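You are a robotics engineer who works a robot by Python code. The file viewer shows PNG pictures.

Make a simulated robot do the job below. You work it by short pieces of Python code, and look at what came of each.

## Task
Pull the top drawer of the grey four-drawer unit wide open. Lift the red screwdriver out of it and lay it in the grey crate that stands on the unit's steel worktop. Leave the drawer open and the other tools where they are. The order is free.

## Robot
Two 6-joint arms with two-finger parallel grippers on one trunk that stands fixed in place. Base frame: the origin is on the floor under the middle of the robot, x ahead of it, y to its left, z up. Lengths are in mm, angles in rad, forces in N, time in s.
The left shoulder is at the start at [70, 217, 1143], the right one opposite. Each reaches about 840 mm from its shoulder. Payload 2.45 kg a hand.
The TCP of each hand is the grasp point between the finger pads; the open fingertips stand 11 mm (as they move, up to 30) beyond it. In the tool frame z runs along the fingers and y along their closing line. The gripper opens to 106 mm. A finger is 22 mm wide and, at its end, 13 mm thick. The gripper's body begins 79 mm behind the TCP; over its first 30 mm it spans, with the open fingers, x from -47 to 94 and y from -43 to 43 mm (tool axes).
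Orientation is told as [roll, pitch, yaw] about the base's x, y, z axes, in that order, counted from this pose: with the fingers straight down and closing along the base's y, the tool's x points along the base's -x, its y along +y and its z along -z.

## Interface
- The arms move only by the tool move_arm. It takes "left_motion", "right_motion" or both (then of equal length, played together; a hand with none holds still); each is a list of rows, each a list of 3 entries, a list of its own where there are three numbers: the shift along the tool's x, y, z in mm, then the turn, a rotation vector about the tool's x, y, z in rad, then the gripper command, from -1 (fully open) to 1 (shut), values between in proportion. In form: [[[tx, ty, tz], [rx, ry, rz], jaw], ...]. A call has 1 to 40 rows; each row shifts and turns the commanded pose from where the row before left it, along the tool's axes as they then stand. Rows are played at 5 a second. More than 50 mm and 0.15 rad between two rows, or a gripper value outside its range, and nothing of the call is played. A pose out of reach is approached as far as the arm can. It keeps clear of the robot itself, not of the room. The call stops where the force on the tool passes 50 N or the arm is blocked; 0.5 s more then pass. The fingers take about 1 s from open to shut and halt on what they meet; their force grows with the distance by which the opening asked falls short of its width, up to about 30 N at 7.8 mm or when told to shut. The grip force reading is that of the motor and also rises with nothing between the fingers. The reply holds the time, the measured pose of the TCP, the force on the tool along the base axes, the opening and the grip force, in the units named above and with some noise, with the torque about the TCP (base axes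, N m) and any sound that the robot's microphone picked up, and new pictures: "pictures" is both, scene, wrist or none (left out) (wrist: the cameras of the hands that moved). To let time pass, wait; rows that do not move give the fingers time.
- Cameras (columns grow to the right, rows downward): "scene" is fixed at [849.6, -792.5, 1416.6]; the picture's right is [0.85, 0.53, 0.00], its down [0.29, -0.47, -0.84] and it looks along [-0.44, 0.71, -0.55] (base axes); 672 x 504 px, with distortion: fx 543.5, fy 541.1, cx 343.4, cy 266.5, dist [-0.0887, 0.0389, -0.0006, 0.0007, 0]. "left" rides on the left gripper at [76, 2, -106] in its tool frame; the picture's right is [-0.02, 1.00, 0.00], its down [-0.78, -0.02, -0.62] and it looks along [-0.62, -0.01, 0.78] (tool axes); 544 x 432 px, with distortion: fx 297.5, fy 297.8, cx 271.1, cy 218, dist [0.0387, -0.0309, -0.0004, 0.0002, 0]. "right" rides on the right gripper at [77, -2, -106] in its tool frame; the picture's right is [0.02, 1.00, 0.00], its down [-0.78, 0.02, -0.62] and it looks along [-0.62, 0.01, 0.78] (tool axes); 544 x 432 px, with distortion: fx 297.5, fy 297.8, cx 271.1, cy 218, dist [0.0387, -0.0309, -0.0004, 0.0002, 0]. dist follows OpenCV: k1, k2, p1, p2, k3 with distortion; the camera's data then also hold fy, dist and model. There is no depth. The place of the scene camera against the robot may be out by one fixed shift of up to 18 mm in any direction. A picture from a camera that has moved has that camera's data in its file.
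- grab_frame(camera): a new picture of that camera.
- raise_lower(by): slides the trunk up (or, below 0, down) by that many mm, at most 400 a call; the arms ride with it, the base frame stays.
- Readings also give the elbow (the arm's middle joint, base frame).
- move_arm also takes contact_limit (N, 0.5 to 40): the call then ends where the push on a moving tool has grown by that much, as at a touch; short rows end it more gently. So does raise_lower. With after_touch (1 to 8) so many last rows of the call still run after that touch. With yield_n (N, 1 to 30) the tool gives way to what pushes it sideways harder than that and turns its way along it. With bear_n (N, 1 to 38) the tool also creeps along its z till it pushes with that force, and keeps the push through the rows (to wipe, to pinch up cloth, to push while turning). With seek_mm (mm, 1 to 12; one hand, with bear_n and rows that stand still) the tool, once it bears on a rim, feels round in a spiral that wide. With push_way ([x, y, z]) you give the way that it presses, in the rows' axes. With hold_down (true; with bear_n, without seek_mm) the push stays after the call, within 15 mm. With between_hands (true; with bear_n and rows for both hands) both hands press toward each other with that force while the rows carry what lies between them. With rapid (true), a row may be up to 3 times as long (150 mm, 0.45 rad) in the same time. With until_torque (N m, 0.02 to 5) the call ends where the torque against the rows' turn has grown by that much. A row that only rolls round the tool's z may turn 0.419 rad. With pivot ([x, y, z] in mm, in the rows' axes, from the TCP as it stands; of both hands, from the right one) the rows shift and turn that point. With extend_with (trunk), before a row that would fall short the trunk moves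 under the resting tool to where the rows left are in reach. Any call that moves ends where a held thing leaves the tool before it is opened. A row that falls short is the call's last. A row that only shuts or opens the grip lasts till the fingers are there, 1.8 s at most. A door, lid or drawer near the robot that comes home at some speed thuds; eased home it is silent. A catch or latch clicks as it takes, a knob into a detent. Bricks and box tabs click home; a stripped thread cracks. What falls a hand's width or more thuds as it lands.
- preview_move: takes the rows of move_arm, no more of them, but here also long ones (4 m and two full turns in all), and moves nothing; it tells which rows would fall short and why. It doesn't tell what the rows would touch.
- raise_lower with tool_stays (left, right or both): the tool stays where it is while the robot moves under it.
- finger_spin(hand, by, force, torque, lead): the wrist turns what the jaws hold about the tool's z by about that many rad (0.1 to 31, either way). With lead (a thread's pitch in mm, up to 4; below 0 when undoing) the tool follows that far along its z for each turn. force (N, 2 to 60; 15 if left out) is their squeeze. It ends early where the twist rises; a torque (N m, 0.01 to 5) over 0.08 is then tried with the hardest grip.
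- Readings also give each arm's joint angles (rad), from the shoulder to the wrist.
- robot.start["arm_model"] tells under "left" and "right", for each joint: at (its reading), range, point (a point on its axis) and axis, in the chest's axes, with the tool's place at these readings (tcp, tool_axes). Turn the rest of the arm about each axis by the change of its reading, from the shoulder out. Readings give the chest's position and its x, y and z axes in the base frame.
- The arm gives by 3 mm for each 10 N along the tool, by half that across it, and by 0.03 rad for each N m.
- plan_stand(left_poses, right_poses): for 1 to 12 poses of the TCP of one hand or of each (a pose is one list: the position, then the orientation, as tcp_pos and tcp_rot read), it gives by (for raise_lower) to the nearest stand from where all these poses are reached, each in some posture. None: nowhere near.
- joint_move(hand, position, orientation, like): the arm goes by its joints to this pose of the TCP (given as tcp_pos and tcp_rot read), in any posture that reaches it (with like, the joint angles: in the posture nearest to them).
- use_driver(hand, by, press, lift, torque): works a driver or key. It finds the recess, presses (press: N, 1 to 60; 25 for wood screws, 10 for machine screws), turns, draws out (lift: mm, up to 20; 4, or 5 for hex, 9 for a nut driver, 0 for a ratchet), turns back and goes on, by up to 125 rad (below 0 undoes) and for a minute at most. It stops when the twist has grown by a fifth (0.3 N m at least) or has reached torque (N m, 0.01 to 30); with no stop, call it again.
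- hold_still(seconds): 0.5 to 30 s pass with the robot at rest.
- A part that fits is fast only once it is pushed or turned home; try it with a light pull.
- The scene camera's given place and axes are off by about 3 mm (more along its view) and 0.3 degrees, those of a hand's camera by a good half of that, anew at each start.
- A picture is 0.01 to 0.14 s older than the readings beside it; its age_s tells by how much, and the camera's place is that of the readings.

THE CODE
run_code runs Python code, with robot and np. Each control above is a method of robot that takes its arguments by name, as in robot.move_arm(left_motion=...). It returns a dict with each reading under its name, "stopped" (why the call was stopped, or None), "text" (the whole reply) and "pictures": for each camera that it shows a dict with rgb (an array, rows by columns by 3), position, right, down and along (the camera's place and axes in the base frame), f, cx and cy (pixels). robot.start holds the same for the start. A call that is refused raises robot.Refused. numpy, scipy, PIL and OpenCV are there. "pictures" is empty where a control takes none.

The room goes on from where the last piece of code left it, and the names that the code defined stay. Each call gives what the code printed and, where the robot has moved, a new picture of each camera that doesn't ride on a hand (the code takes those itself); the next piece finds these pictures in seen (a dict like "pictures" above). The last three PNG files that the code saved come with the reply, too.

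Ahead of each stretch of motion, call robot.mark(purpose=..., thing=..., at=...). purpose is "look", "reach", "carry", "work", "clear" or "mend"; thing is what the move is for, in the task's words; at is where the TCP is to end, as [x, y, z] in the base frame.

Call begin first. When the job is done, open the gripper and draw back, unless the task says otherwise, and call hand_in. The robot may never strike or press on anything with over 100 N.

Request:
begin()

```text
The code runs in /workdir/runs/start0.
clock: 0.0
left_tcp_pos: [401.3, 336.4, 1028.5]
left_tcp_rot: [0.0, 0.001, 0.0]
left_contact_force: [0.4, 0.2, 0.1]
left_torque: [0.01, 0.02, -0.01]
left_opening: 106.2
left_grip_force: 0.1
left_joint angles: [-0.035, 2.335, 0.0, 2.079, 2.253, -1.196, 0.386]
left_elbow: [108.3, 431.5, 1348.4]
right_tcp_pos: [366.4, -480.1, 1123.1]
right_tcp_rot: [0.0, 0.002, 0.001]
right_contact_force: [0.3, 0.2, -0.2]
right_torque: [0.0, 0.0, -0.03]
right_opening: 106.0
right_grip_force: 0.0
right_joint angles: [0.445, 1.772, 0.0, 1.752, 1.85, -1.972, 0.192]
right_elbow: [70.4, -507.2, 1213.2]
trunk travel left (down, up): [-616.0, 324.0]
chest position: [3.0, -0.5, 1142.9]
chest axes: [[1.0, 0.0002, -0.0019], [-0.0002, 1.0, 0.0005], [0.0019, -0.0005, 1.0]]
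at 0 s; pictures: scene
```

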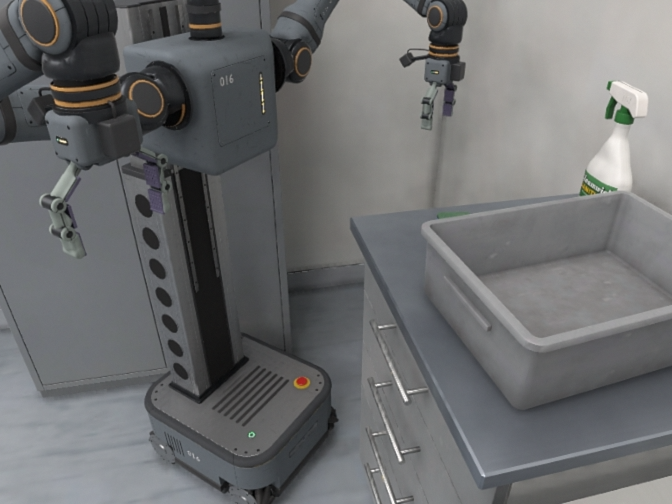

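```python
from PIL import Image
import json
print(robot.start.keys())
print(robot.start['arm_model'])
P={}
for c in ['scene','left','right']:
    r=robot.grab_frame(camera=c)
    p=r['pictures'][c]
    P[c]=p
    print(c,{k:v for k,v in p.items() if k!='rgb'})
    Image.fromarray(p['rgb']).resize((p['rgb'].shape[1]*2,p['rgb'].shape[0]*2),Image.LANCZOS).save(f'{c}0.png')
```

```text
dict_keys(['stopped', 'text', 'clock', 'left_tcp_pos', 'left_tcp_rot', 'left_contact_force', 'left_torque', 'left_opening', 'left_grip_force', 'left_joint angles', 'left_elbow', 'right_tcp_pos', 'right_tcp_rot', 'right_contact_force', 'right_torque', 'right_opening', 'right_grip_force', 'right_joint angles', 'right_elbow', 'trunk travel left (down, up)', 'chest position', 'chest axes', 'pictures', 'arm_model'])
{'left': {'at': [-0.03508, 2.33438, 0.0, 2.07781, 2.25322, -1.19485, 0.38659], 'range': [[-1.15192, 2.96706], [-0.40143, 2.56563], [0.0, 0.0], [0.03491, 2.51327], [-2.86234, 2.86234], [-2.00713, 0.95993], [-3.00197, 3.00197]], 'point': [[67.8, 148.2, 0.5], [67.8, 217.3, 0.5], [69.9, 281.8, 62.1], [104.2, 432.3, 205.1], [208.1, 414.8, 184.9], [397.2, 337.9, 105.0], [397.4, 337.8, 50.0]], 'axis': [[0.0, -1.0, 0.0005], [0.9995, 0.0, -0.0331], [0.0, 0.0, 0.0], [-0.0239, 0.6912, -0.7223], [-0.8626, 0.3509, 0.3644], [-0.3771, -0.9262, -0.0007], [-0.003, 0.0005, 1.0]], 'slides': [False, False, False, False, False, False, False], 'tcp': [397.9, 337.8, -112.0], 'tool_axes': [[-1.0, 0.0001, -0.003], [0.0001, 1.0, -0.0005], [0.003, -0.0005, -1.0]]}, 'right': {'at': [0.44471, 1.77133, 0.0, 1.75161, 1.8504, -1.97152, 0.19234], 'range': [[-1.15192, 2.96706], [-0.40143, 2.56563], [0.0, 0.0], [0.03491, 2.51327], [-2.86234, 2.86234], [-2.00713, 0.95993], [-3.00197, 3.00197]], 'point': [[67.8, -147.1, 0.6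], [67.8, -216.1, 0.7], [60.1, -303.6, 16.8], [68.9, -507.7, 67.1], [164.3, -518.0, 115.1], [362.2, -479.3, 201.2], [362.3, -479.4, 146.2]], 'axis': [[0.0, -1.0, 0.0005], [-0.9019, -0.0002, -0.432], [0.0, 0.0, 0.0], [-0.4234, 0.1996, 0.8837], [0.9026, 0.1765, 0.3926], [0.1914, -0.9815, 0.0011], [0.0028, -0.0006, -1.0]], 'slides': [False, False, False, False, False, False, False], 'tcp': [362.8, -479.5, -15.8], 'tool_axes': [[-1.0, -0.0002, -0.0028], [-0.0002, 1.0, -0.0006], [0.0028, -0.0006, -1.0]]}}
scene {'position': array([ 849.6, -792.5, 1416.6]), 'right': array([0.8504, 0.5262, 0.    ]), 'down': array([ 0.2885, -0.4663, -0.8363]), 'along': array([-0.44  ,  0.7111, -0.5483]), 'f': 543.5, 'cx': 343.4, 'cy': 266.5, 'fy': 541.1, 'dist': array([-0.0887,  0.0389, -0.0006,  0.0007,  0.    ]), 'model': 'radial', 'age_s': 0.097}
left {'position': array([ 327.2,  338.4, 1135.1]), 'right': array([0.0202, 0.9998, 0.0014]), 'down': array([ 0.7837, -0.0167,  0.6209]), 'along': array([ 0.6208, -0.0114, -0.7839]), 'f': 297.5, 'cx': 271.1, 'cy': 218.0, 'fy': 297.8, 'dist': array([ 0.0387, -0.0309, -0.0004,  0.0002,  0.    ]), 'model': 'radial', 'age_s': 0.02}
right {'position': array([ 290.8, -482.9, 1230.6]), 'right': array([-2.210e-02,  9.998e-01,  9.000e-04]), 'down': array([0.7842, 0.0167, 0.6203]), 'along': array([ 0.6201,  0.0144, -0.7844]), 'f': 297.5, 'cx': 271.1, 'cy': 218.0, 'fy': 297.8, 'dist': array([ 0.0387, -0.0309, -0.0004,  0.0002,  0.    ]), 'model': 'radial', 'age_s': 0.035}
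at 0 s; pictures: scene0.png, left0.png, right0.png
```

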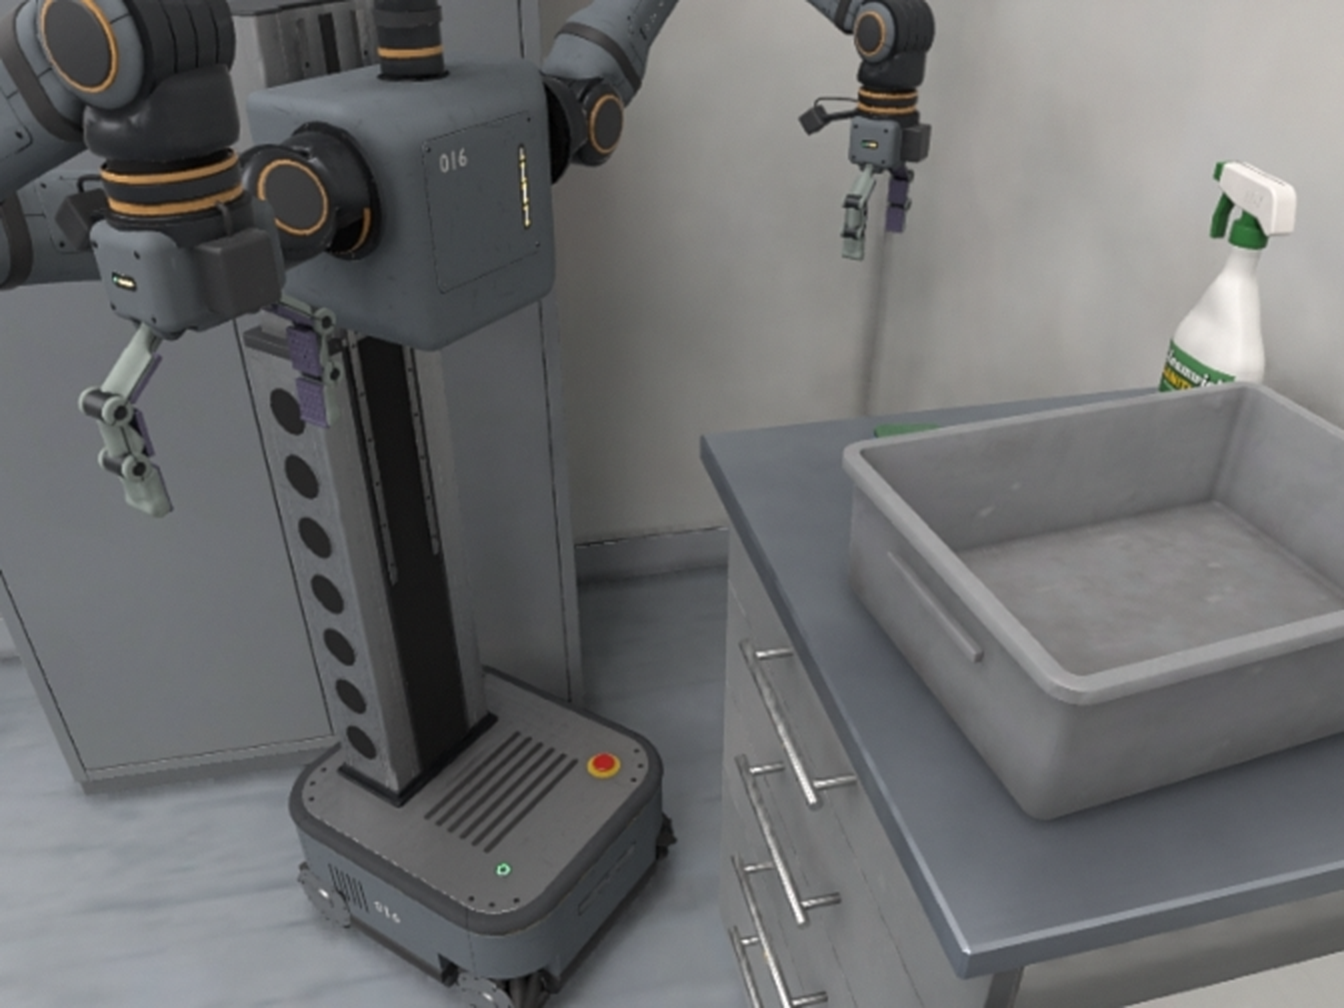

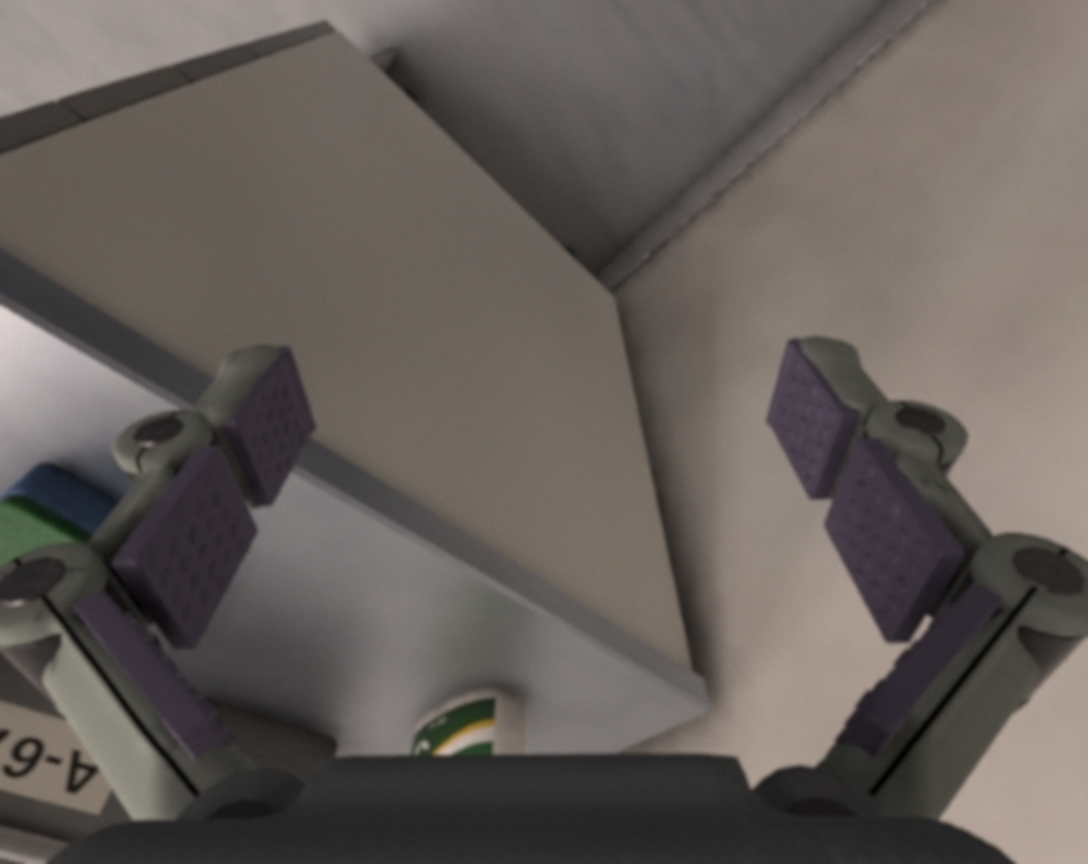

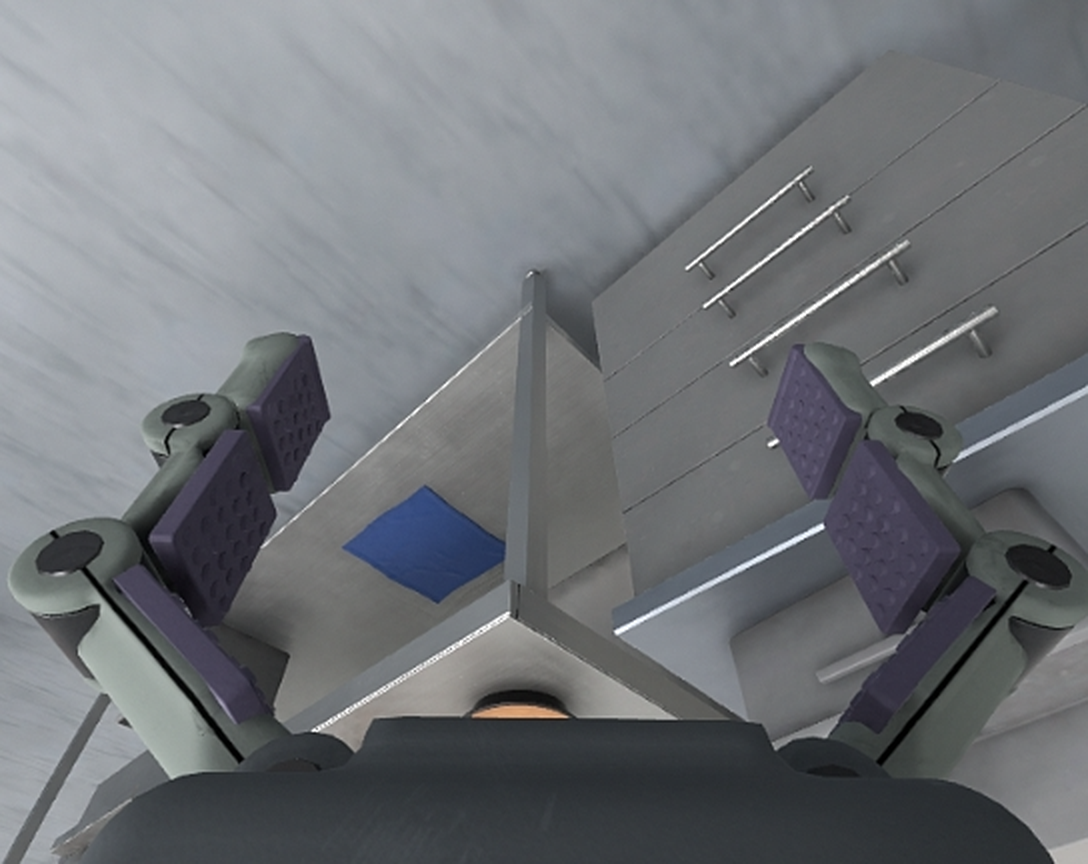

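```python
import cv2
from scipy.spatial.transform import Rotation as Rot
def ray(p,uv):
    K=np.array([[p['f'],0,p['cx']],[0,p['fy'],p['cy']],[0,0,1]])
    n=cv2.undistortPoints(np.array([[uv]],float),K,np.array(p['dist'],float))[0,0]
    d=n[0]*np.array(p['right'])+n[1]*np.array(p['down'])+np.array(p['along'])
    return np.array(p['position'],float),d/np.linalg.norm(d)
def proj(p,X):
    K=np.array([[p['f'],0,p['cx']],[0,p['fy'],p['cy']],[0,0,1]])
    R=np.array([p['right'],p['down'],p['along']])
    Xc=(np.atleast_2d(X)-p['position'])@R.T
    uv,_=cv2.projectPoints(Xc.astype(float),np.zeros(3),np.zeros(3),K,np.array(p['dist'],float))
    return uv.reshape(-1,2)
def tri(*obs):
    A=np.zeros((3,3));b=np.zeros(3);rs=[]
    for p,uv in obs:
        o,d=ray(p,uv);M=np.eye(3)-np.outer(d,d);A+=M;b+=M@o;rs.append((o,M))
    X=np.linalg.solve(A,b)
    return X.round(1),[round(float(np.linalg.norm(M@(X-o))),1) for o,M in rs]
def onz(p,uv,z):
    o,d=ray(p,uv);return o+d*(z-o[2])/d[2]
def crop(p,box,s,name,grid=20):
    from PIL import ImageDraw
    im=Image.fromarray(p['rgb']).crop(box).resize(((box[2]-box[0])*s,(box[3]-box[1])*s),Image.BICUBIC)
    d=ImageDraw.Draw(im)
    for u in range((box[0]//grid+1)*grid,box[2],grid):
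        x=(u-box[0]+.5)*s;d.line([(x,0),(x,8)],fill='yellow');d.text((x+2,8),str(u),fill='yellow')
        for v in range((box[1]//grid+1)*grid,box[3],grid):
            y=(v-box[1]+.5)*s;d.ellipse([x-1,y-1,x+1,y+1],fill='yellow')
    for v in range((box[1]//grid+1)*grid,box[3],grid):
        y=(v-box[1]+.5)*s;d.line([(0,y),(8,y)],fill='yellow');d.text((10,y-5),str(v),fill='yellow')
    im.save(name)
crop(P['scene'],(340,300,520,504),6,'a.png')
crop(P['right'],(290,60,544,330),4,'b.png')
```

```text
at 0 s; pictures: a.png, b.png
```

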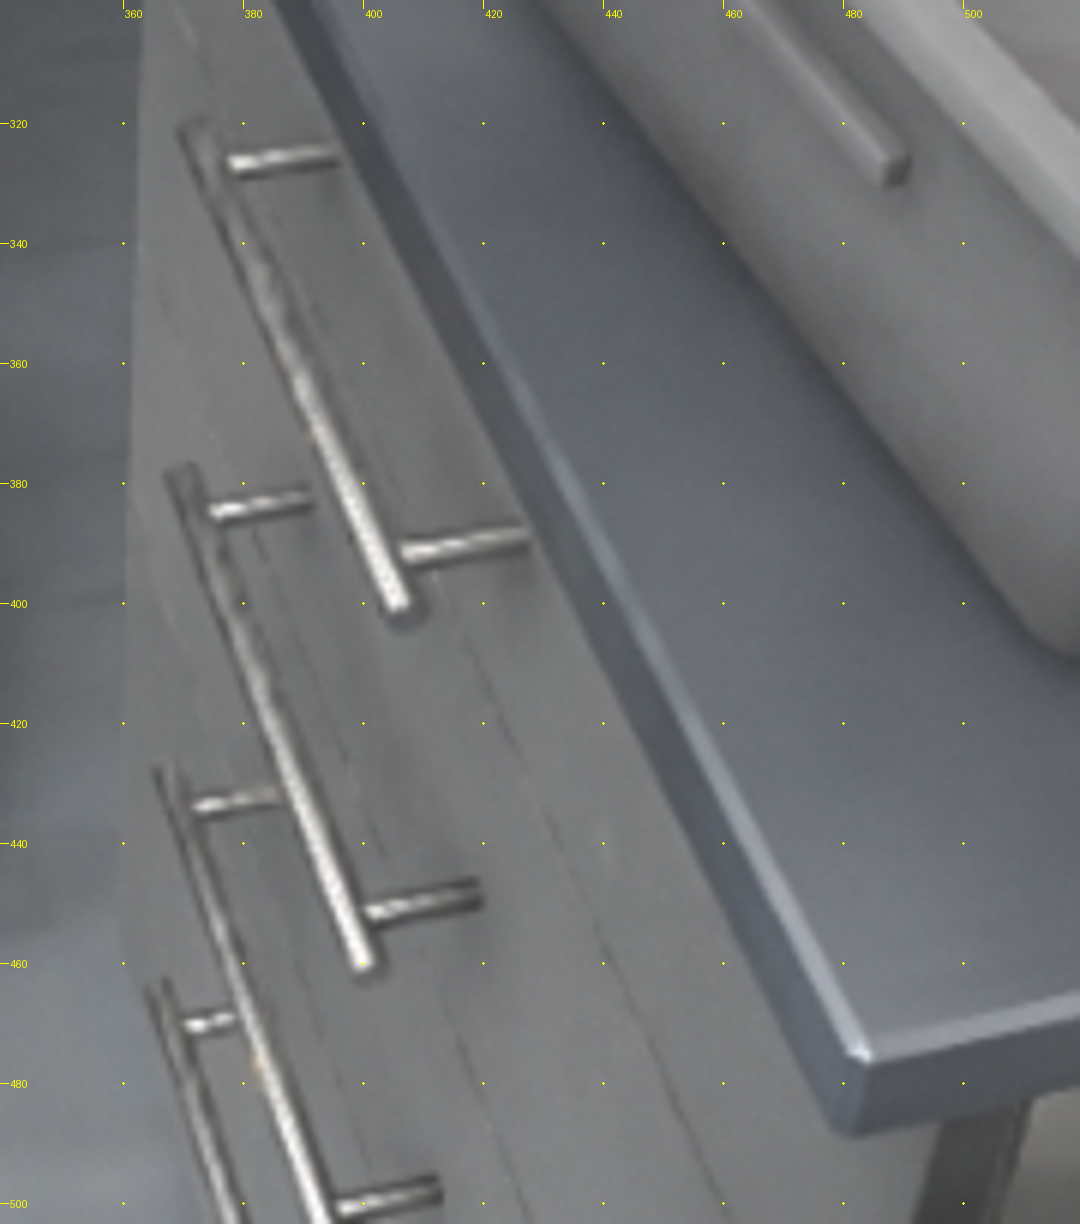

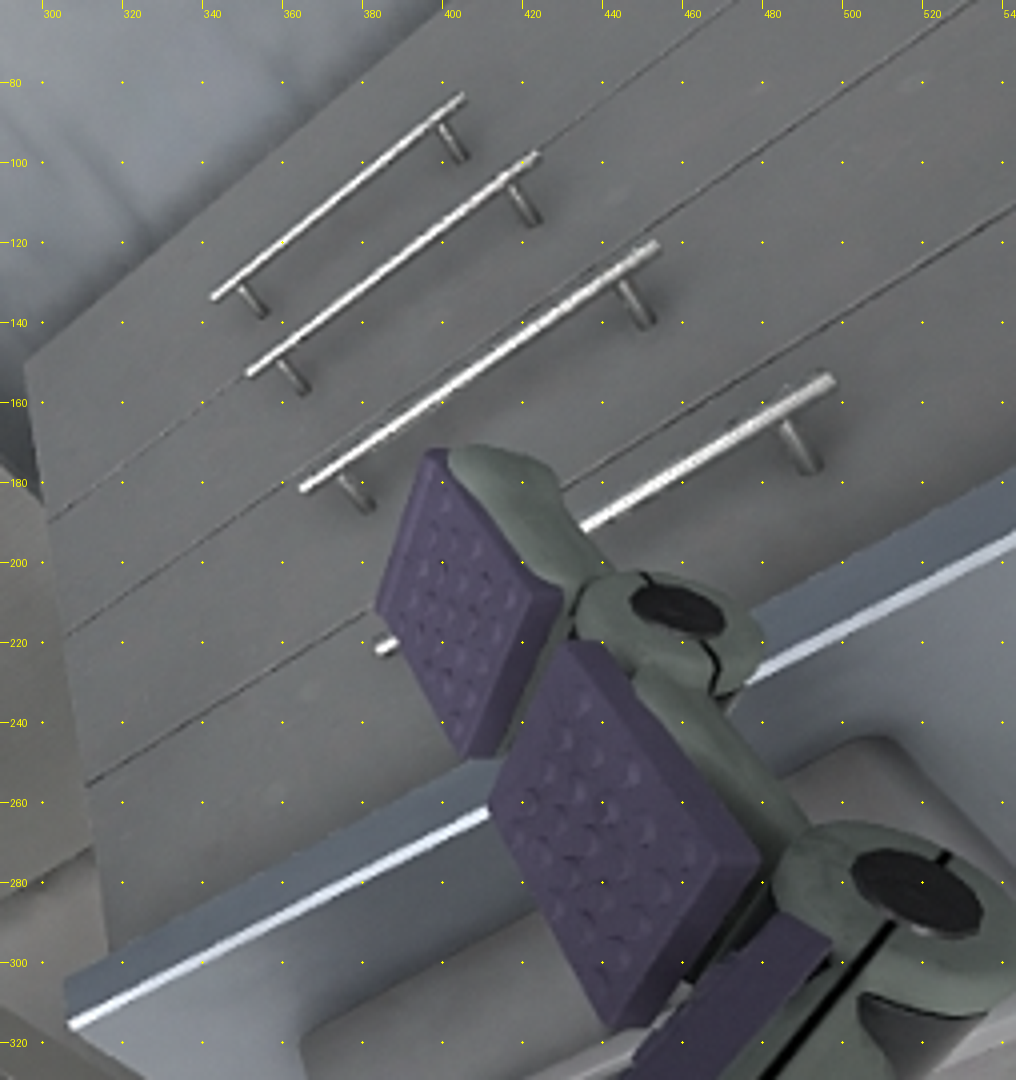

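```python
S=P['scene'];Rr=P['right'];L=P['left']
print('h1 far',tri((S,(371.5,320)),(Rr,(497.5,153.5))))
print('h1 near',tri((S,(406.5,402)),(Rr,(383.5,221))))
print('h1 post far base',tri((S,(395.5,325)),(Rr,(492.5,176.5))))
print('h2 far',tri((S,(369.3,377.5)),(Rr,(454,120))))
print('h2 near',tri((S,(400.8,461.5)),(Rr,(364.5,181))))
print('h2 post far base',tri((S,(391,382.5)),(Rr,(451,140.5))))
print('h2 post near base',tri((S,(419.5,448.3)),(Rr,(381.5,186.5))))
print('h3 far',tri((S,(367.3,427)),(Rr,(424,97.5))))
print('h4 far',tri((S,(365.5,463)),(Rr,(405.3,83))))
c,e=tri((S,(483,475.5)),(Rr,(306.5,316)));print('corner',c,e)
z=c[2]
print('far-left corner',onz(S,(351,218),z), 'side edge',onz(S,(671,433),z), onz(S,(578,194),z))
print('crate bottom near', tri((S,(521,409)),(Rr,(364.5,319))), onz(S,(521,409),z), onz(S,(426,292),z),onz(Rr,(509,243),z),onz(S,(671,367),z))
for zz in [z+100,z+120,z+140]:
    print(zz,[onz(S,uv,zz).round() for uv in [(423,226),(540,349),(625,192),(671,315)]])
```

```text
h1 far (array([ 494.4, -126. ,  805.5]), [2.6, 2.6])
h1 near (array([ 633. , -265.9,  803. ]), [2.2, 2.2])
h1 post far base (array([ 536. , -112.8,  803.2]), [2.1, 2.1])
h2 far (array([ 494.3, -125.7,  663.2]), [2.0, 2.0])
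h2 near (array([ 633.4, -266.1,  661.1]), [1.9, 1.9])
h2 post far base (array([ 535.8, -114.6,  662.2]), [1.8, 1.8])
h2 post near base (array([ 647.9, -224.4,  659.5]), [1.7, 1.7])
h3 far (array([ 494.6, -126.4,  520.3]), [1.5, 1.5])
h4 far (array([ 493.9, -127. ,  399.6]), [1.5, 1.5])
corner [ 788.1 -403.3  901.2] [1.3, 1.3]
far-left corner [355.23893482  35.40510648 901.2       ] side edge [ 964.7687543  -229.24530784  901.2       ] [723.5513517  399.99807351 901.2       ]
crate bottom near (array([ 795.3, -290.1,  902.5]), [3.2, 3.2]) [ 795.55195937 -284.48091448  901.2       ] [ 589.29327939 -118.05067375  901.2       ] [ 591.30164801 -120.51700199  901.2       ] [ 953.91929969 -102.65021168  901.2       ]
1001.2 [array([ 561.,  -88., 1001.]), array([ 798., -283., 1001.]), array([ 821.,  225., 1001.]), array([ 925., -132., 1001.])]
1021.2 [array([ 575., -122., 1021.]), array([ 801., -307., 1021.]), array([ 822.,  176., 1021.]), array([ 922., -164., 1021.])]
1041.2 [array([ 589., -156., 1041.]), array([ 803., -332., 1041.]), array([ 823.,  127., 1041.]), array([ 918., -196., 1041.])]
at 0 s; pictures: none, as the robot has not moved
```

```python
from scipy.optimize import least_squares
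AM=robot.start['arm_model']
R0=np.diag([-1.,1,-1])
def rpy2R(r): return Rot.from_euler('xyz',r).as_matrix()@R0
def R2rpy(R): return Rot.from_matrix(R@R0.T).as_euler('xyz')
def fk(h,q,chest=(3,-.5,1143)):
    m=AM[h];R=np.eye(3);t=np.zeros(3);pts=[]
    for i in range(7):
        p=np.array(m['point'][i]);a=np.array(m['axis'][i])
        pts.append(R@p+t+chest)
        if i==2: continue
        Ri=Rot.from_rotvec(a/np.linalg.norm(a)*(q[i]-m['at'][i])).as_matrix()
        t=R@(p-Ri@p)+t;R=R@Ri
    return R@np.array(m['tcp'])+t+chest,R@np.array(m['tool_axes']).T,np.array(pts)
idx=[0,1,3,4,5,6]
def ik(h,p,R,q0,chest=(3,-.5,1143)):
    rg=np.array(AM[h]['range'])[idx]
    def full(x):
        q=np.zeros(7);q[idx]=x;return q
    def f(x):
        pp,RR,_=fk(h,full(x),chest)
        return np.r_[pp-p,200*Rot.from_matrix(RR@R.T).as_rotvec()]
    s=least_squares(f,np.clip(np.array(q0)[idx],rg[:,0]+1e-3,rg[:,1]-1e-3),bounds=(rg[:,0],rg[:,1]))
    return full(s.x),np.linalg.norm(s.fun)
ang=np.radians(44.65)
n=np.array([np.cos(ang),np.sin(ang),0]); a=np.array([-n[1],n[0],0]); up=np.array([0,0,1.])
H=np.array([563.7,-196,804.])
def Rh(th,s=1):
    z=n*np.cos(th)-up*np.sin(th);x=s*a;return np.c_[x,np.cross(z,x),z]
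q0=robot.start['right_joint angles']
print('cart leg',onz(Rr,(267,137),0))
for cz in [1143,1243]:
  for th in [0,15,30,45]:
    q=q0
    print('cz',cz,'th',th)
    for d in [80,0,100,200,300,400,480]:
        q,e=ik('right',H-n*d,Rh(np.radians(th)),q,(3,-.5,cz))
        print('  ',d,q.round(2),round(e,1),fk('right',q,(3,-.5,cz))[2][3].round())
```

```text
cart leg [ 817.52449147 -487.915225      0.        ]
cz 1143 th 0
   80 [-0.23  0.62  0.    1.58  2.41 -0.8  -0.32] 0.0 [  44. -388.  900.]
   0 [-0.03  0.38  0.    1.48  2.06 -0.82 -0.15] 0.0 [  92. -327.  867.]
   100 [-0.29  0.68  0.    1.59  2.52 -0.81 -0.38] 0.0 [  34. -404.  913.]
   200 [-0.45  0.9   0.    1.47  2.86 -1.03 -0.61] 19.7 [  17. -449.  964.]
   300 [-0.41  0.93  0.    1.12  2.86 -1.47 -0.65] 49.1 [  29. -456.  970.]
   400 [-0.35  0.95  0.    0.71  2.86 -1.85 -0.7 ] 51.1 [  40. -459.  971.]
   480 [-0.35  0.98  0.    0.45  2.86 -2.01 -0.75] 35.4 [  43. -464.  978.]
cz 1143 th 15
   80 [-0.27  0.75  0.    1.75  2.04 -0.65  0.12] 0.0 [  41. -419.  926.]
   0 [-0.04  0.44  0.    1.66  1.59 -0.8   0.33] 0.0 [  91. -342.  873.]
   100 [-0.34  0.84  0.    1.77  2.21 -0.62  0.01] 0.0 [  32. -438.  947.]
   200 [-0.57  1.12  0.    1.64  2.86 -0.78 -0.5 ] 25.4 [  27. -485. 1020.]
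   300 [-0.54  1.11  0.    1.28  2.86 -1.25 -0.57] 58.9 [  29. -484. 1016.]
   400 [-0.52  1.1   0.    0.89  2.86 -1.65 -0.67] 65.2 [  30. -481. 1011.]
   480 [-0.49  1.08  0.    0.57  2.86 -1.89 -0.74] 50.9 [  32. -479. 1006.]
cz 1143 th 30
   80 [-0.23  0.82  0.    1.87  1.55 -0.74  0.66] 0.0 [  54. -433.  938.]
   0 [ 0.03  0.43  0.    1.76  1.17 -0.99  0.71] 0.0 [ 109. -341.  874.]
   100 [-0.31  0.94  0.    1.89  1.7  -0.64  0.59] 0.0 [  45. -457.  968.]
   200 [-0.67  1.4   0.    1.76  2.86 -0.55 -0.34] 32.0 [  62. -510. 1085.]
   300 [-0.66  1.32  0.    1.4   2.86 -1.06 -0.46] 70.0 [  49. -505. 1067.]
   400 [-0.66  1.26  0.    1.03  2.86 -1.47 -0.6 ] 80.4 [  38. -500. 1053.]
   480 [-0.66  1.21  0.    0.73  2.86 -1.72 -0.71] 70.2 [  31. -495. 1043.]
cz 1143 th 45
   80 [-0.09  0.74  0.    1.93  1.18 -1.08  0.96] 0.0 [  81. -417.  922.]
   0 [ 0.15  0.34  0.    1.79  0.86 -1.31  0.89] 0.0 [ 143. -317.  871.]
   100 [-0.17  0.88  0.    1.95  1.28 -0.97  0.97] 0.0 [  68. -446.  952.]
   200 [-0.62  1.57  0.    1.87  2.3  -0.46  0.37] 35.9 [  95. -514. 1127.]
   300 [-0.77  1.55  0.    1.49  2.86 -0.9  -0.3 ] 81.3 [  89. -514. 1120.]
   400 [-0.79  1.44  0.    1.13  2.86 -1.31 -0.49] 96.2 [  63. -512. 1095.]
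   480 [-0.81  1.36  0.    0.84  2.86 -1.56 -0.63] 89.8 [  46. -508. 1079.]
cz 1243 th 0
   80 [-0.07  0.42  0.    1.13  2.34 -1.04 -0.54] 0.0 [  83. -338.  971.]
   0 [ 0.11  0.27  0.    1.02  2.16 -1.   -0.51] 0.0 [ 132. -296.  962.]
   100 [-0.11  0.46  0.    1.15  2.39 -1.06 -0.56] 0.0 [  73. -348.  975.]
   200 [-0.28  0.64  0.    1.15  2.64 -1.18 -0.67] 0.0 [  33. -394. 1006.]
   300 [-0.4   0.77  0.    1.01  2.82 -1.38 -0.77] 0.0 [  14. -423. 1035.]
   400 [-0.36  0.81  0.    0.66  2.83 -1.7  -0.82] 0.0 [  27. -432. 1041.]
   480 [-0.17  0.83  0.    0.19  2.69 -1.99 -0.88] 14.8 [  67. -436. 1040.]
cz 1243 th 15
   80 [-0.16  0.5   0.    1.4   2.01 -0.83 -0.18] 0.0 [  60. -359.  981.]
   0 [ 0.03  0.31  0.    1.3   1.74 -0.84 -0.08] 0.0 [ 109. -308.  961.]
   100 [-0.2   0.55  0.    1.41  2.09 -0.83 -0.22] 0.0 [  49. -372.  989.]
   200 [-0.44  0.79  0.    1.42  2.53 -0.87 -0.48] 0.0 [  10. -429. 1042.]
   300 [-0.62  0.96  0.    1.3   2.86 -1.05 -0.73] 2.5 [  -4. -461. 1088.]
   400 [-0.59  0.96  0.    0.95  2.86 -1.41 -0.79] 12.2 [   2. -461. 1086.]
   480 [-0.56  0.96  0.    0.67  2.86 -1.63 -0.85] 2.3 [   6. -461. 1083.]
cz 1243 th 30
   80 [-0.17  0.54  0.    1.58  1.53 -0.81  0.31] 0.0 [  58. -371.  988.]
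   0 [ 0.03  0.31  0.    1.46  1.25 -0.89  0.38] 0.0 [ 111. -308.  962.]
   100 [-0.22  0.61  0.    1.6   1.62 -0.78  0.27] 0.0 [  47. -387.  999.]
   200 [-0.52  0.95  0.    1.63  2.26 -0.63 -0.13] 0.0 [  11. -459. 1080.]
   300 [-0.77  1.17  0.    1.48  2.86 -0.78 -0.62] 11.5 [  12. -491. 1140.]
   400 [-0.75  1.13  0.    1.14  2.86 -1.16 -0.72] 27.1 [   6. -486. 1130.]
   480 [-0.73  1.1   0.    0.86  2.86 -1.41 -0.8 ] 22.1 [   2. -481. 1122.]
cz 1243 th 45
   80 [-0.1   0.52  0.    1.68  1.1  -1.01  0.67] 0.0 [  75. -363.  983.]
   0 [ 0.11  0.26  0.    1.54  0.85 -1.11  0.66] 0.0 [ 131. -294.  961.]
   100 [-0.16  0.59  0.    1.71  1.17 -0.97  0.67] 0.0 [  62. -382.  995.]
   200 [-0.52  1.05  0.    1.77  1.73 -0.61  0.47] 0.0 [  24. -475. 1101.]
   300 [-0.9   1.43  0.    1.62  2.86 -0.52 -0.46] 20.2 [  56. -511. 1194.]
   400 [-0.9   1.32  0.    1.29  2.86 -0.93 -0.6 ] 41.7 [  32. -505. 1175.]
   480 [-0.89  1.25  0.    1.03  2.86 -1.19 -0.72] 40.9 [  17. -499. 1162.]
at 0 s; pictures: none, as the robot has not moved
```

```python
def Rh2(th,ph):
    R=Rh(np.radians(th));return Rot.from_rotvec(-R[:,1]*np.radians(ph)).as_matrix()@R
print(Rh2(0,30).round(2))
for cz in [1143,1200]:
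  for th in [0,15,30]:
   for ph in [15,25,35]:
    q=q0;Q=[];E=[]
    for d in [80,0,50,100,150,200,250,300,350,400,450]:
        q,e=ik('right',H-n*d,Rh2(th,ph),q,(3,-.5,cz));Q.append(q);E.append(e)
    Q=np.array(Q)
    print(cz,th,ph,'err',round(max(E),1),'min',Q.min(0)[idx].round(2),'max',Q.max(0)[idx].round(2))
```

```text
[[-0.25  0.    0.97]
 [ 0.97  0.    0.25]
 [ 0.    1.    0.  ]]
1143 0 15 err 91.5 min [-0.47  0.29  0.28  2.   -2.01 -0.75] max [-0.16  0.88  1.76  2.86 -0.47 -0.16]
1143 0 25 err 116.6 min [-0.49  0.19  0.07  1.93 -2.01 -0.83] max [ 0.01  0.84  1.84  2.86 -0.29 -0.19]
1143 0 35 err 140.6 min [-0.55  0.06  0.03  1.91 -2.01 -1.  ] max [ 0.14  0.83  1.95  2.86 -0.07 -0.28]
1143 15 15 err 102.4 min [-0.59  0.33  0.49  1.24 -1.86 -0.76] max [-0.16  1.03  1.93  2.86 -0.24  0.56]
1143 15 25 err 105.2 min [-1.15  0.21  1.48  0.85 -0.43  0.77] max [-0.21  1.57  2.04  1.55  0.96  1.63]
1143 15 35 err 187.5 min [-1.15  0.05  1.9  -1.13 -1.03  1.  ] max [-0.24  0.91  2.25  0.46 -0.16  3.  ]
1143 30 15 err 112.2 min [-1.15  0.31  1.35  0.6  -0.83  0.81] max [-0.09  1.57  2.07  1.82  0.96  1.84]
1143 30 25 err 185.0 min [-1.15  0.17  1.97 -1.06 -0.92  1.02] max [-0.14  1.3   2.21  0.54 -0.33  3.  ]
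1143 30 35 err 163.0 min [-1.15 -0.01  1.99 -1.09 -1.02  1.09] max [-0.18  1.18  2.24  0.19 -0.44  3.  ]
1200 0 15 err 61.1 min [-0.46  0.23  0.13  2.19 -2.01 -0.84] max [-0.11  0.79  1.56  2.86 -0.6  -0.44]
1200 0 25 err 86.0 min [-0.46  0.15  0.03  2.28 -2.01 -0.89] max [ 0.02  0.76  1.63  2.86 -0.42 -0.59]
1200 0 35 err 111.5 min [-0.5   0.05  0.03  2.52 -1.95 -1.07] max [ 0.1   0.75  1.72  2.86 -0.28 -0.77]
1200 15 15 err 72.0 min [-0.61  0.27  0.54  1.46 -1.72 -0.83] max [-0.14  0.93  1.77  2.86 -0.37  0.22]
1200 15 25 err 97.3 min [-0.61  0.17  0.03  1.22 -1.93 -0.94] max [-0.07  0.88  1.84  2.86 -0.19  0.36]
1200 15 35 err 50.9 min [-1.15  0.04  1.49  0.72 -0.2   0.31] max [-0.22  1.21  1.91  1.43  0.96  1.54]
1200 30 15 err 86.5 min [-0.74  0.25  0.8   0.85 -1.46 -0.79] max [-0.1   1.15  1.93  2.86 -0.14  0.77]
1200 30 25 err 160.4 min [-1.15  0.14  1.81 -1.   -0.73  0.88] max [-0.16  1.11  2.06  0.69 -0.17  3.  ]
1200 30 35 err 141.6 min [-1.15 -0.    1.82 -1.05 -0.85  1.04] max [-0.19  1.03  2.1   0.25 -0.27  3.  ]
at 0 s; pictures: none, as the robot has not moved
```

```python
for cz in [1143,1200,1260,1300]:
  for th in [0,15,30]:
   for ph in [0,-10,-20,-30]:
    q=q0;Q=[];E=[]
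    for d in [80,0,100,200,250,300,350,400,450]:
        q,e=ik('right',H-n*d,Rh2(th,ph),q,(3,-.5,cz));Q.append(q);E.append(e)
    Q=np.array(Q)
    print(cz,th,ph,'err',np.round(E).astype(int),'min',Q.min(0)[idx].round(2),'max',Q.max(0)[idx].round(2))
```

```text
1143 0 0 err [ 0  0  0 20 38 49 54 51 41] min [-0.45  0.38  0.49  2.06 -2.01 -0.73] max [-0.03  0.96  1.59  2.86 -0.8  -0.15]
1143 0 -10 err [ 0  0  0  0 13 24 29 27 19] min [-0.45  0.4   0.63  2.05 -1.99 -0.73] max [ 0.09  1.01  1.45  2.86 -1.05 -0.15]
1143 0 -20 err [0 0 0 0 0 0 4 4 0] min [-0.48  0.39  0.7   2.01 -2.01 -0.73] max [ 0.23  1.07  1.29  2.86 -1.29 -0.17]
1143 0 -30 err [ 0  0  0  0  0  0  0  3 19] min [-0.44  0.37  0.77  1.93 -2.01 -0.75] max [ 0.41  1.11  1.12  2.74 -1.54 -0.22]
1143 15 0 err [ 0  0  0 25 46 59 65 65 58] min [-0.57  0.44  0.69  1.59 -1.81 -0.72] max [-0.04  1.12  1.77  2.86 -0.62  0.33]
1143 15 -10 err [ 0  0  0  4 23 35 41 41 36] min [-0.57  0.45  0.78  1.7  -1.81 -0.71] max [ 0.07  1.2   1.62  2.86 -0.9   0.24]
1143 15 -20 err [ 0  0  0  0  0 11 17 18 13] min [-0.64  0.44  0.86  1.74 -1.81 -0.71] max [ 0.21  1.24  1.48  2.86 -1.16  0.17]
1143 15 -30 err [0 0 0 0 0 0 0 0 0] min [-0.57  0.4   0.83  1.72 -1.91 -0.66] max [ 0.37  1.24  1.31  2.77 -1.47  0.09]
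1143 30 0 err [ 0  0  0 32 55 70 78 80 76] min [-0.67  0.43  0.84  1.17 -1.63 -0.67] max [ 0.03  1.4   1.89  2.86 -0.55  0.71]
1143 30 -10 err [ 0  0  0 13 33 47 55 57 53] min [-0.72  0.45  0.9   1.35 -1.65 -0.64] max [ 0.13  1.46  1.75  2.86 -0.72  0.59]
1143 30 -20 err [ 0  0  0  0 10 23 31 34 31] min [-0.78  0.43  0.95  1.45 -1.67 -0.63] max [ 0.26  1.47  1.62  2.86 -1.    0.48]
1143 30 -30 err [ 0  0  0  0  0  0  8 11  9] min [-0.84  0.4   0.99  1.49 -1.7  -0.64] max [ 0.4   1.48  1.45  2.86 -1.31  0.37]
1200 0 0 err [ 0  0  0  0  7 18 23 21 12] min [-0.46  0.31  0.52  2.12 -1.89 -0.8 ] max [ 0.03  0.89  1.36  2.86 -0.91 -0.35]
1200 0 -10 err [0 0 0 0 0 0 0 0 0] min [-0.44  0.33  0.43  2.06 -2.01 -0.79] max [ 0.16  0.92  1.21  2.84 -1.14 -0.34]
1200 0 -20 err [ 0  0  0  0  0  0  0  1 17] min [-0.25  0.33  0.51  1.98 -2.01 -0.79] max [ 0.33  0.94  1.03  2.6  -1.38 -0.37]
1200 0 -30 err [ 0  0  0  0  0  0  6 19 35] min [-0.27  0.32  0.42  1.84 -2.01 -0.8 ] max [ 0.6   0.98  0.81  2.51 -1.63 -0.42]
1200 15 0 err [ 0  0  0  0 14 28 35 36 30] min [-0.61  0.36  0.74  1.67 -1.67 -0.78] max [-0.01  1.03  1.59  2.86 -0.75  0.1 ]
1200 15 -10 err [ 0  0  0  0  0  4 11 12  7] min [-0.63  0.38  0.84  1.73 -1.66 -0.77] max [ 0.11  1.1   1.44  2.86 -1.01  0.04]
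1200 15 -20 err [0 0 0 0 0 0 0 0 0] min [-0.5   0.37  0.71  1.73 -1.83 -0.71] max [ 0.25  1.08  1.28  2.69 -1.27 -0.02]
1200 15 -30 err [0 0 0 0 0 0 0 0 7] min [-0.22  0.35  0.56  1.68 -2.01 -0.7 ] max [ 0.44  1.    1.09  2.38 -1.5  -0.11]
1200 30 0 err [ 0  0  0  0 21 38 48 51 48] min [-0.73  0.36  0.92  1.21 -1.46 -0.73] max [ 0.02  1.27  1.76  2.86 -0.47  0.53]
1200 30 -10 err [ 0  0  0  0  1 16 25 28 26] min [-0.77  0.38  0.97  1.36 -1.47 -0.7 ] max [ 0.13  1.35  1.62  2.86 -0.79  0.41]
1200 30 -20 err [0 0 0 0 0 0 2 5 3] min [-0.83  0.38  1.02  1.43 -1.5  -0.69] max [ 0.26  1.36  1.46  2.86 -1.13  0.31]
1200 30 -30 err [0 0 0 0 0 0 0 0 0] min [-0.48  0.35  0.85  1.45 -1.75 -0.54] max [ 0.43  1.17  1.27  2.47 -1.48  0.2 ]
1260 0 0 err [ 0  0  0  0  0  0  0  0 12] min [-0.32  0.26  0.19  2.18 -1.95 -0.89] max [ 0.15  0.78  1.05  2.77 -1.04 -0.58]
1260 0 -10 err [ 0  0  0  0  0  0  0 11 26] min [-0.11  0.28  0.19  2.08 -2.   -0.91] max [ 0.33  0.82  0.85  2.51 -1.27 -0.57]
1260 0 -20 err [ 0  6  5  6  2  3 12 25 40] min [-0.07  0.28  0.03  1.92 -2.01 -0.91] max [ 0.61  0.85  0.48  2.36 -1.5  -0.63]
1260 0 -30 err [13 24 11  8 11 17 27 39 54] min [-0.08  0.29  0.19  1.8  -2.01 -0.91] max [ 0.66  0.87  0.38  2.26 -1.56 -0.68]
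1260 15 0 err [0 0 0 0 0 0 1 3 0] min [-0.61  0.29  0.76  1.78 -1.53 -0.84] max [ 0.05  0.94  1.35  2.86 -0.85 -0.15]
1260 15 -10 err [0 0 0 0 0 0 0 0 0] min [-0.42  0.32  0.43  1.77 -1.81 -0.81] max [ 0.18  0.91  1.19  2.61 -1.08 -0.19]
1260 15 -20 err [ 0  0  0  0  0  0  0  0 11] min [-0.17  0.32  0.19  1.73 -1.97 -0.87] max [ 0.37  0.88  0.99  2.34 -1.31 -0.26]
1260 15 -30 err [ 0  3 10 14 12  7  0 11 25] min [ 0.07  0.3   0.03  1.6  -2.01 -0.86] max [ 0.72  0.89  0.61  2.   -1.52 -0.36]
1260 30 0 err [ 0  0  0  0  0  0 12 17 16] min [-0.78  0.3   0.98  1.28 -1.27 -0.79] max [ 0.05  1.14  1.57  2.86 -0.68  0.31]
1260 30 -10 err [0 0 0 0 0 0 0 0 0] min [-0.73  0.32  0.97  1.39 -1.35 -0.72] max [ 0.16  1.14  1.42  2.76 -0.97  0.21]
1260 30 -20 err [0 0 0 0 0 0 0 0 0] min [-0.44  0.32  0.74  1.43 -1.63 -0.62] max [ 0.32  1.03  1.24  2.42 -1.27  0.1 ]
1260 30 -30 err [0 0 0 0 0 0 0 0 0] min [-0.14  0.3   0.3   1.41 -1.95 -0.73] max [ 0.53  0.93  1.02  2.09 -1.47 -0.01]
1300 0 0 err [ 0  0  0  0  0  0  5 18 33] min [-0.12  0.22  0.19  2.22 -1.86 -0.93] max [ 0.33  0.75  0.74  2.61 -1.18 -0.73]
1300 0 -10 err [ 0 10  0  0  3 10 19 32 46] min [-0.07  0.25  0.04  2.07 -1.91 -0.95] max [ 0.53  0.78  0.19  2.45 -1.35 -0.82]
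1300 0 -20 err [16 26 15 14 17 24 33 45 59] min [-0.01  0.27  0.19  1.93 -1.96 -0.98] max [ 0.57  0.81  0.19  2.27 -1.42 -0.76]
1300 0 -30 err [33 44 31 29 32 37 46 57 71] min [ 0.05  0.28  0.19  1.79 -2.01 -1.02] max [ 0.61  0.83  0.2   2.09 -1.49 -0.72]
1300 15 0 err [0 0 0 0 0 0 0 0 2] min [-0.41  0.26  0.19  1.85 -1.77 -0.93] max [ 0.13  0.81  1.15  2.66 -0.89 -0.34]
1300 15 -10 err [ 0  0  0  0  0  0  0  1 16] min [-0.2   0.28  0.19  1.81 -1.82 -0.91] max [ 0.28  0.82  0.96  2.4  -1.11 -0.37]
1300 15 -20 err [ 0  1 11 13  9  3  4 15 29] min [ 0.03  0.28  0.03  1.72 -1.88 -0.91] max [ 0.63  0.84  0.63  2.12 -1.36 -0.44]
1300 15 -30 err [ 9 22  7  4  6 11 19 30 43] min [ 0.1   0.28  0.19  1.6  -1.94 -0.92] max [ 0.67  0.85  0.19  1.93 -1.43 -0.54]
1300 30 0 err [0 0 0 0 0 0 0 0 0] min [-0.7   0.26  0.95  1.35 -1.22 -0.8 ] max [ 0.09  1.    1.41  2.78 -0.78  0.15]
1300 30 -10 err [0 0 0 0 0 0 0 0 0] min [-0.48  0.28  0.72  1.42 -1.47 -0.7 ] max [ 0.22  0.95  1.25  2.48 -1.05  0.05]
1300 30 -20 err [0 0 0 0 0 0 0 0 1] min [-0.22  0.29  0.19  1.44 -1.81 -0.82] max [ 0.4   0.88  1.05  2.17 -1.25 -0.06]
1300 30 -30 err [ 0  5 11 16 15 11  4  4 16] min [ 0.16  0.27  0.03  1.38 -1.87 -0.81] max [ 0.74  0.87  0.61  1.76 -1.4  -0.2 ]
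at 0 s; pictures: none, as the robot has not moved
```

```python
from scipy.spatial.transform import Slerp
from scipy.interpolate import PchipInterpolator
def state():
    return robot.grab_frame(camera='right')
def pose(r,h='right'):
    return np.array(r[h+'_tcp_pos'],float),rpy2R(r[h+'_tcp_rot'])
def jaw(w): return float(np.clip(1-2*w/106,-1,1))
def rows_from(p0,Rc,poses,jaws):
    rows=[];p=p0;R=Rc
    for (pp,RR),j in zip(poses,jaws):
        rows.append([(R.T@(pp-p)).tolist(),Rot.from_matrix(R.T@RR).as_rotvec().tolist(),float(j)]);p=pp;R=RR
    return rows
def ease(N,k=0.25):
    t=(np.arange(N)+.5)/N;v=np.minimum(1,np.minimum(t,1-t)/k);s=np.cumsum(v);return s/s[-1]
def line(p0,Ra,p1,Rb,N):
    sl=Slerp([0,1],Rot.from_matrix([Ra,Rb]))
    return [(p0+(p1-p0)*s,sl(min(s,1)).as_matrix()) for s in ease(N)]
def show(r,h='right'):
    print('t',r['clock'],'stopped',r['stopped'],*[f"{k}={r[h+'_'+k]}" for k in ['tcp_pos','tcp_rot','contact_force','torque','opening','grip_force','joint angles']],'chest',r['chest position'],sep='\n ')
def save(p,name,s=2):
    Image.fromarray(p['rgb']).resize((p['rgb'].shape[1]*s,p['rgb'].shape[0]*s),Image.LANCZOS).save(name)
RG=Rh2(20,-16);cz=1233
st=robot.start
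p0,Ra=pose(st);p0=p0+[0,0,90]
pre=H-RG[:,2]*85
q=q0
for pp,RR in line(p0,Ra,pre,RG,16)+[(H-RG[:,2]*10-n*d,RG) for d in [0,100,200,300,350,400,450,500]]:
    q,e=ik('right',pp,RR,q,(3,-.5,cz));print(pp.round(),q[idx].round(2),round(e,1))
for uv in [(42,393),(165,372),(290,352),(290,290),(363,280)]:
    X=onz(S,uv,0);print('locker/wall',X.round(),'n',round((X-H)@n),'a',round((X-H)@a))
print(state().keys())
```

```text
[ 368. -478. 1209.] [ 0.47  1.71  1.76  1.82 -2.    0.21] 0.0
[ 373. -471. 1197.] [ 0.47  1.65  1.76  1.8  -2.01  0.25] 1.7
[ 381. -460. 1177.] [ 0.47  1.57  1.76  1.78 -2.01  0.31] 5.5
[ 393. -445. 1150.] [ 0.38  1.57  1.75  1.84 -1.89  0.34] 10.6
[ 406. -427. 1118.] [ 0.27  1.57  1.74  1.91 -1.75  0.36] 14.7
[ 419. -409. 1086.] [ 0.15  1.57  1.73  1.98 -1.6   0.36] 16.6
[ 433. -391. 1054.] [ 0.03  1.57  1.73  2.05 -1.43  0.34] 15.7
[ 446. -373. 1023.] [-0.1   1.57  1.73  2.14 -1.25  0.28] 11.5
[ 459. -356.  991.] [-0.23  1.57  1.73  2.26 -1.07  0.2 ] 3.3
[ 472. -338.  959.] [-0.1   1.23  1.7   2.01 -1.17  0.3 ] 0.0
[ 486. -320.  927.] [-0.04  1.02  1.63  1.9  -1.2   0.28] 0.0
[ 499. -302.  895.] [-0.01  0.84  1.53  1.85 -1.21  0.23] 0.0
[ 511. -287.  868.] [ 0.03  0.71  1.42  1.84 -1.21  0.15] 0.0
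[ 519. -276.  848.] [ 0.06  0.63  1.33  1.84 -1.21  0.09] 0.0
[ 524. -269.  836.] [ 0.08  0.58  1.27  1.85 -1.21  0.04] 0.0
[ 526. -267.  832.] [ 0.09  0.57  1.24  1.85 -1.21  0.02] 0.0
[ 559. -204.  807.] [ 0.2   0.37  1.14  1.66 -1.19  0.02] 0.0
[ 488. -275.  807.] [-0.03  0.6   1.27  1.94 -1.19 -0.06] 0.0
[ 417. -345.  807.] [-0.26  0.83  1.28  2.28 -1.2  -0.26] 0.0
[ 346. -415.  807.] [-0.46  1.    1.18  2.56 -1.31 -0.49] 0.0
[ 310. -450.  807.] [-0.52  1.05  1.07  2.64 -1.41 -0.58] 0.0
[ 275. -485.  807.] [-0.52  1.05  0.92  2.65 -1.55 -0.66] 0.0
[ 239. -521.  807.] [-0.42  1.02  0.68  2.57 -1.74 -0.72] 0.0
[ 204. -556.  807.] [-0.08  0.98  0.19  2.24 -1.99 -0.87] 5.3
locker/wall [-768. -230.    0.] n -972 a 912
locker/wall [-472.   89.    0.] n -537 a 931
locker/wall [-145.  425.    0.] n -68 a 940
locker/wall [-389.  756.    0.] n -9 a 1347
locker/wall [-151.  996.    0.] n 329 a 1350
dict_keys(['stopped', 'text', 'taken', 'pictures'])
at 0 s; pictures: none, as the robot has not moved
```

```python
pre=H-RG[:,2]*115
qpre,e=ik('right',pre,RG,[.09,.57,0,1.24,1.85,-1.21,.02],(3,-.5,cz));print(qpre,e,pre)
for s in np.linspace(0,1,11):
    q=np.array(q0)*(1-s)+qpre*s
    p,R,pts=fk('right',q,(3,-.5,cz));print(p.round(),'n',round((p-H)@n),'a',round((p-H)@a),R[:,2].round(2),pts[3].round())
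poses=[list(H-RG[:,2]*10-n*d)+list(R2rpy(RG)) for d in [0,100,200,300,350,400,450]]
print(robot.plan_stand(right_poses=[[float(x) for x in p] for p in poses]))
```

```text
[ 0.04500581  0.64875633  0.          1.26713381  1.94524937 -1.21721274
  0.0103962 ] 1.5564673691213057e-11 [ 512.07628829 -291.55364164  841.80864925]
[ 366. -480. 1217.] n -341 a -63 [ 0. -0. -1.] [  72. -508. 1300.]
[ 394. -469. 1182.] n -312 a -75 [ 0.04  0.14 -0.99] [  88. -513. 1270.]
[ 420. -455. 1147.] n -284 a -83 [ 0.08  0.28 -0.96] [ 101. -514. 1238.]
[ 443. -439. 1111.] n -257 a -88 [ 0.11  0.42 -0.9 ] [ 112. -511. 1205.]
[ 463. -422. 1075.] n -231 a -90 [ 0.15  0.53 -0.83] [ 120. -505. 1172.]
[ 480. -403. 1038.] n -206 a -89 [ 0.18  0.63 -0.75] [ 125. -495. 1139.]
[ 494. -384. 1000.] n -182 a -84 [ 0.23  0.72 -0.66] [ 128. -482. 1107.]
[ 504. -363.  962.] n -160 a -77 [ 0.28  0.78 -0.57] [ 127. -465. 1077.]
[ 511. -341.  923.] n -140 a -66 [ 0.33  0.81 -0.48] [ 124. -445. 1048.]
[ 514. -317.  883.] n -121 a -51 [ 0.39  0.83 -0.4 ] [ 119. -422. 1022.]
[ 512. -292.  842.] n -104 a -32 [ 0.45  0.83 -0.33] [ 112. -397.  998.]
{'stopped': None, 'text': 'by: None', 'by': None, 'pictures': {}}
at 0 s; pictures: scene
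```

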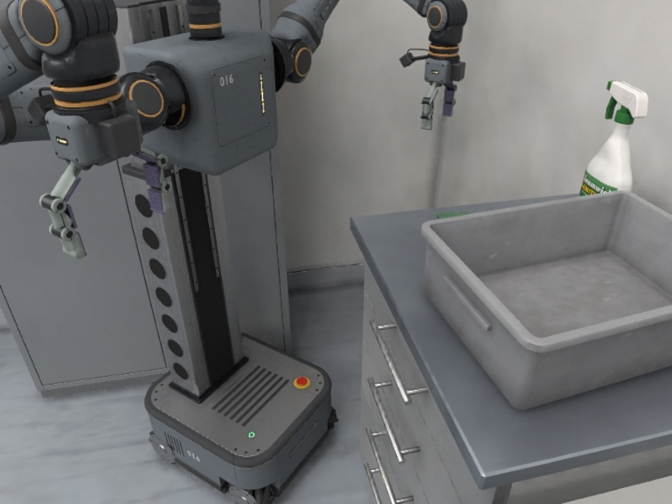

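```python
def P6(p,R): return [float(x) for x in list(p)+list(R2rpy(R))]
print(R2rpy(RG))
for th,ph in [(20,-16),(15,-30),(0,0),(30,0),(30,-20),(15,-10),(0,-15)]:
    R=Rh2(th,ph)
    print(th,ph,[(d,robot.plan_stand(right_poses=[P6(H-R[:,2]*10-n*d,R)])['by']) for d in [0,100,200,300,350,400,450]])
```

```text
[ 1.23423675  0.09441373 -0.52830533]
20 -16 [(0, 0.0), (100, 0.0), (200, 0.0), (300, 100.0), (350, 100.0), (400, 100.0), (450, None)]
15 -30 [(0, -200.0), (100, -100.0), (200, -500.0), (300, 0.0), (350, 0.0), (400, 0.0), (450, None)]
0 0 [(0, 0.0), (100, 0.0), (200, 0.0), (300, 100.0), (350, 100.0), (400, 0.0), (450, 0.0)]
30 0 [(0, 0.0), (100, 0.0), (200, 100.0), (300, 100.0), (350, -600.0), (400, -600.0), (450, -600.0)]
30 -20 [(0, -100.0), (100, 0.0), (200, 0.0), (300, 100.0), (350, 100.0), (400, 100.0), (450, None)]
15 -10 [(0, 0.0), (100, 0.0), (200, 0.0), (300, -600.0), (350, -600.0), (400, -600.0), (450, -600.0)]
0 -15 [(0, -100.0), (100, -100.0), (200, 0.0), (300, None), (350, None), (400, None), (450, None)]
at 0 s; pictures: scene
```

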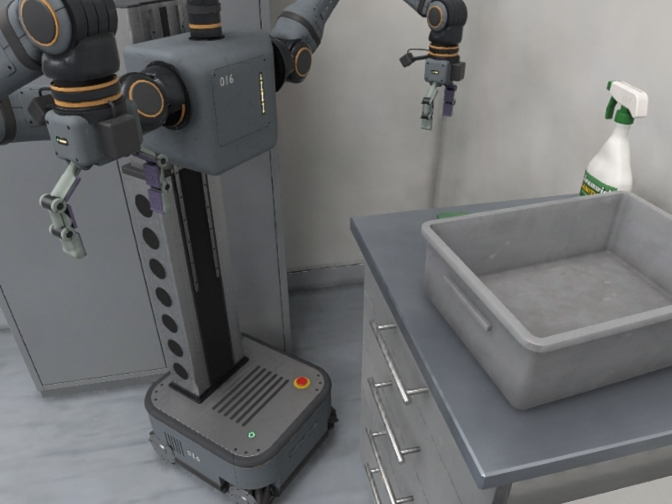

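```python
for th,ph in [(20,-16),(20,-12),(25,-15),(18,-10)]:
    R=Rh2(th,ph)
    print(th,ph,[(m,robot.plan_stand(right_poses=[P6(H-R[:,2]*10-n*d,R) for d in [0,100,200,250,300,350,m]])['by']) for m in [350,400,425,450]])
```

```text
20 -16 [(350, 100.0), (400, 100.0), (425, None), (450, None)]
20 -12 [(350, 100.0), (400, 100.0), (425, 100.0), (450, None)]
25 -15 [(350, 100.0), (400, 100.0), (425, 100.0), (450, None)]
18 -10 [(350, -600.0), (400, -600.0), (425, -600.0), (450, -600.0)]
at 0 s; pictures: scene
```

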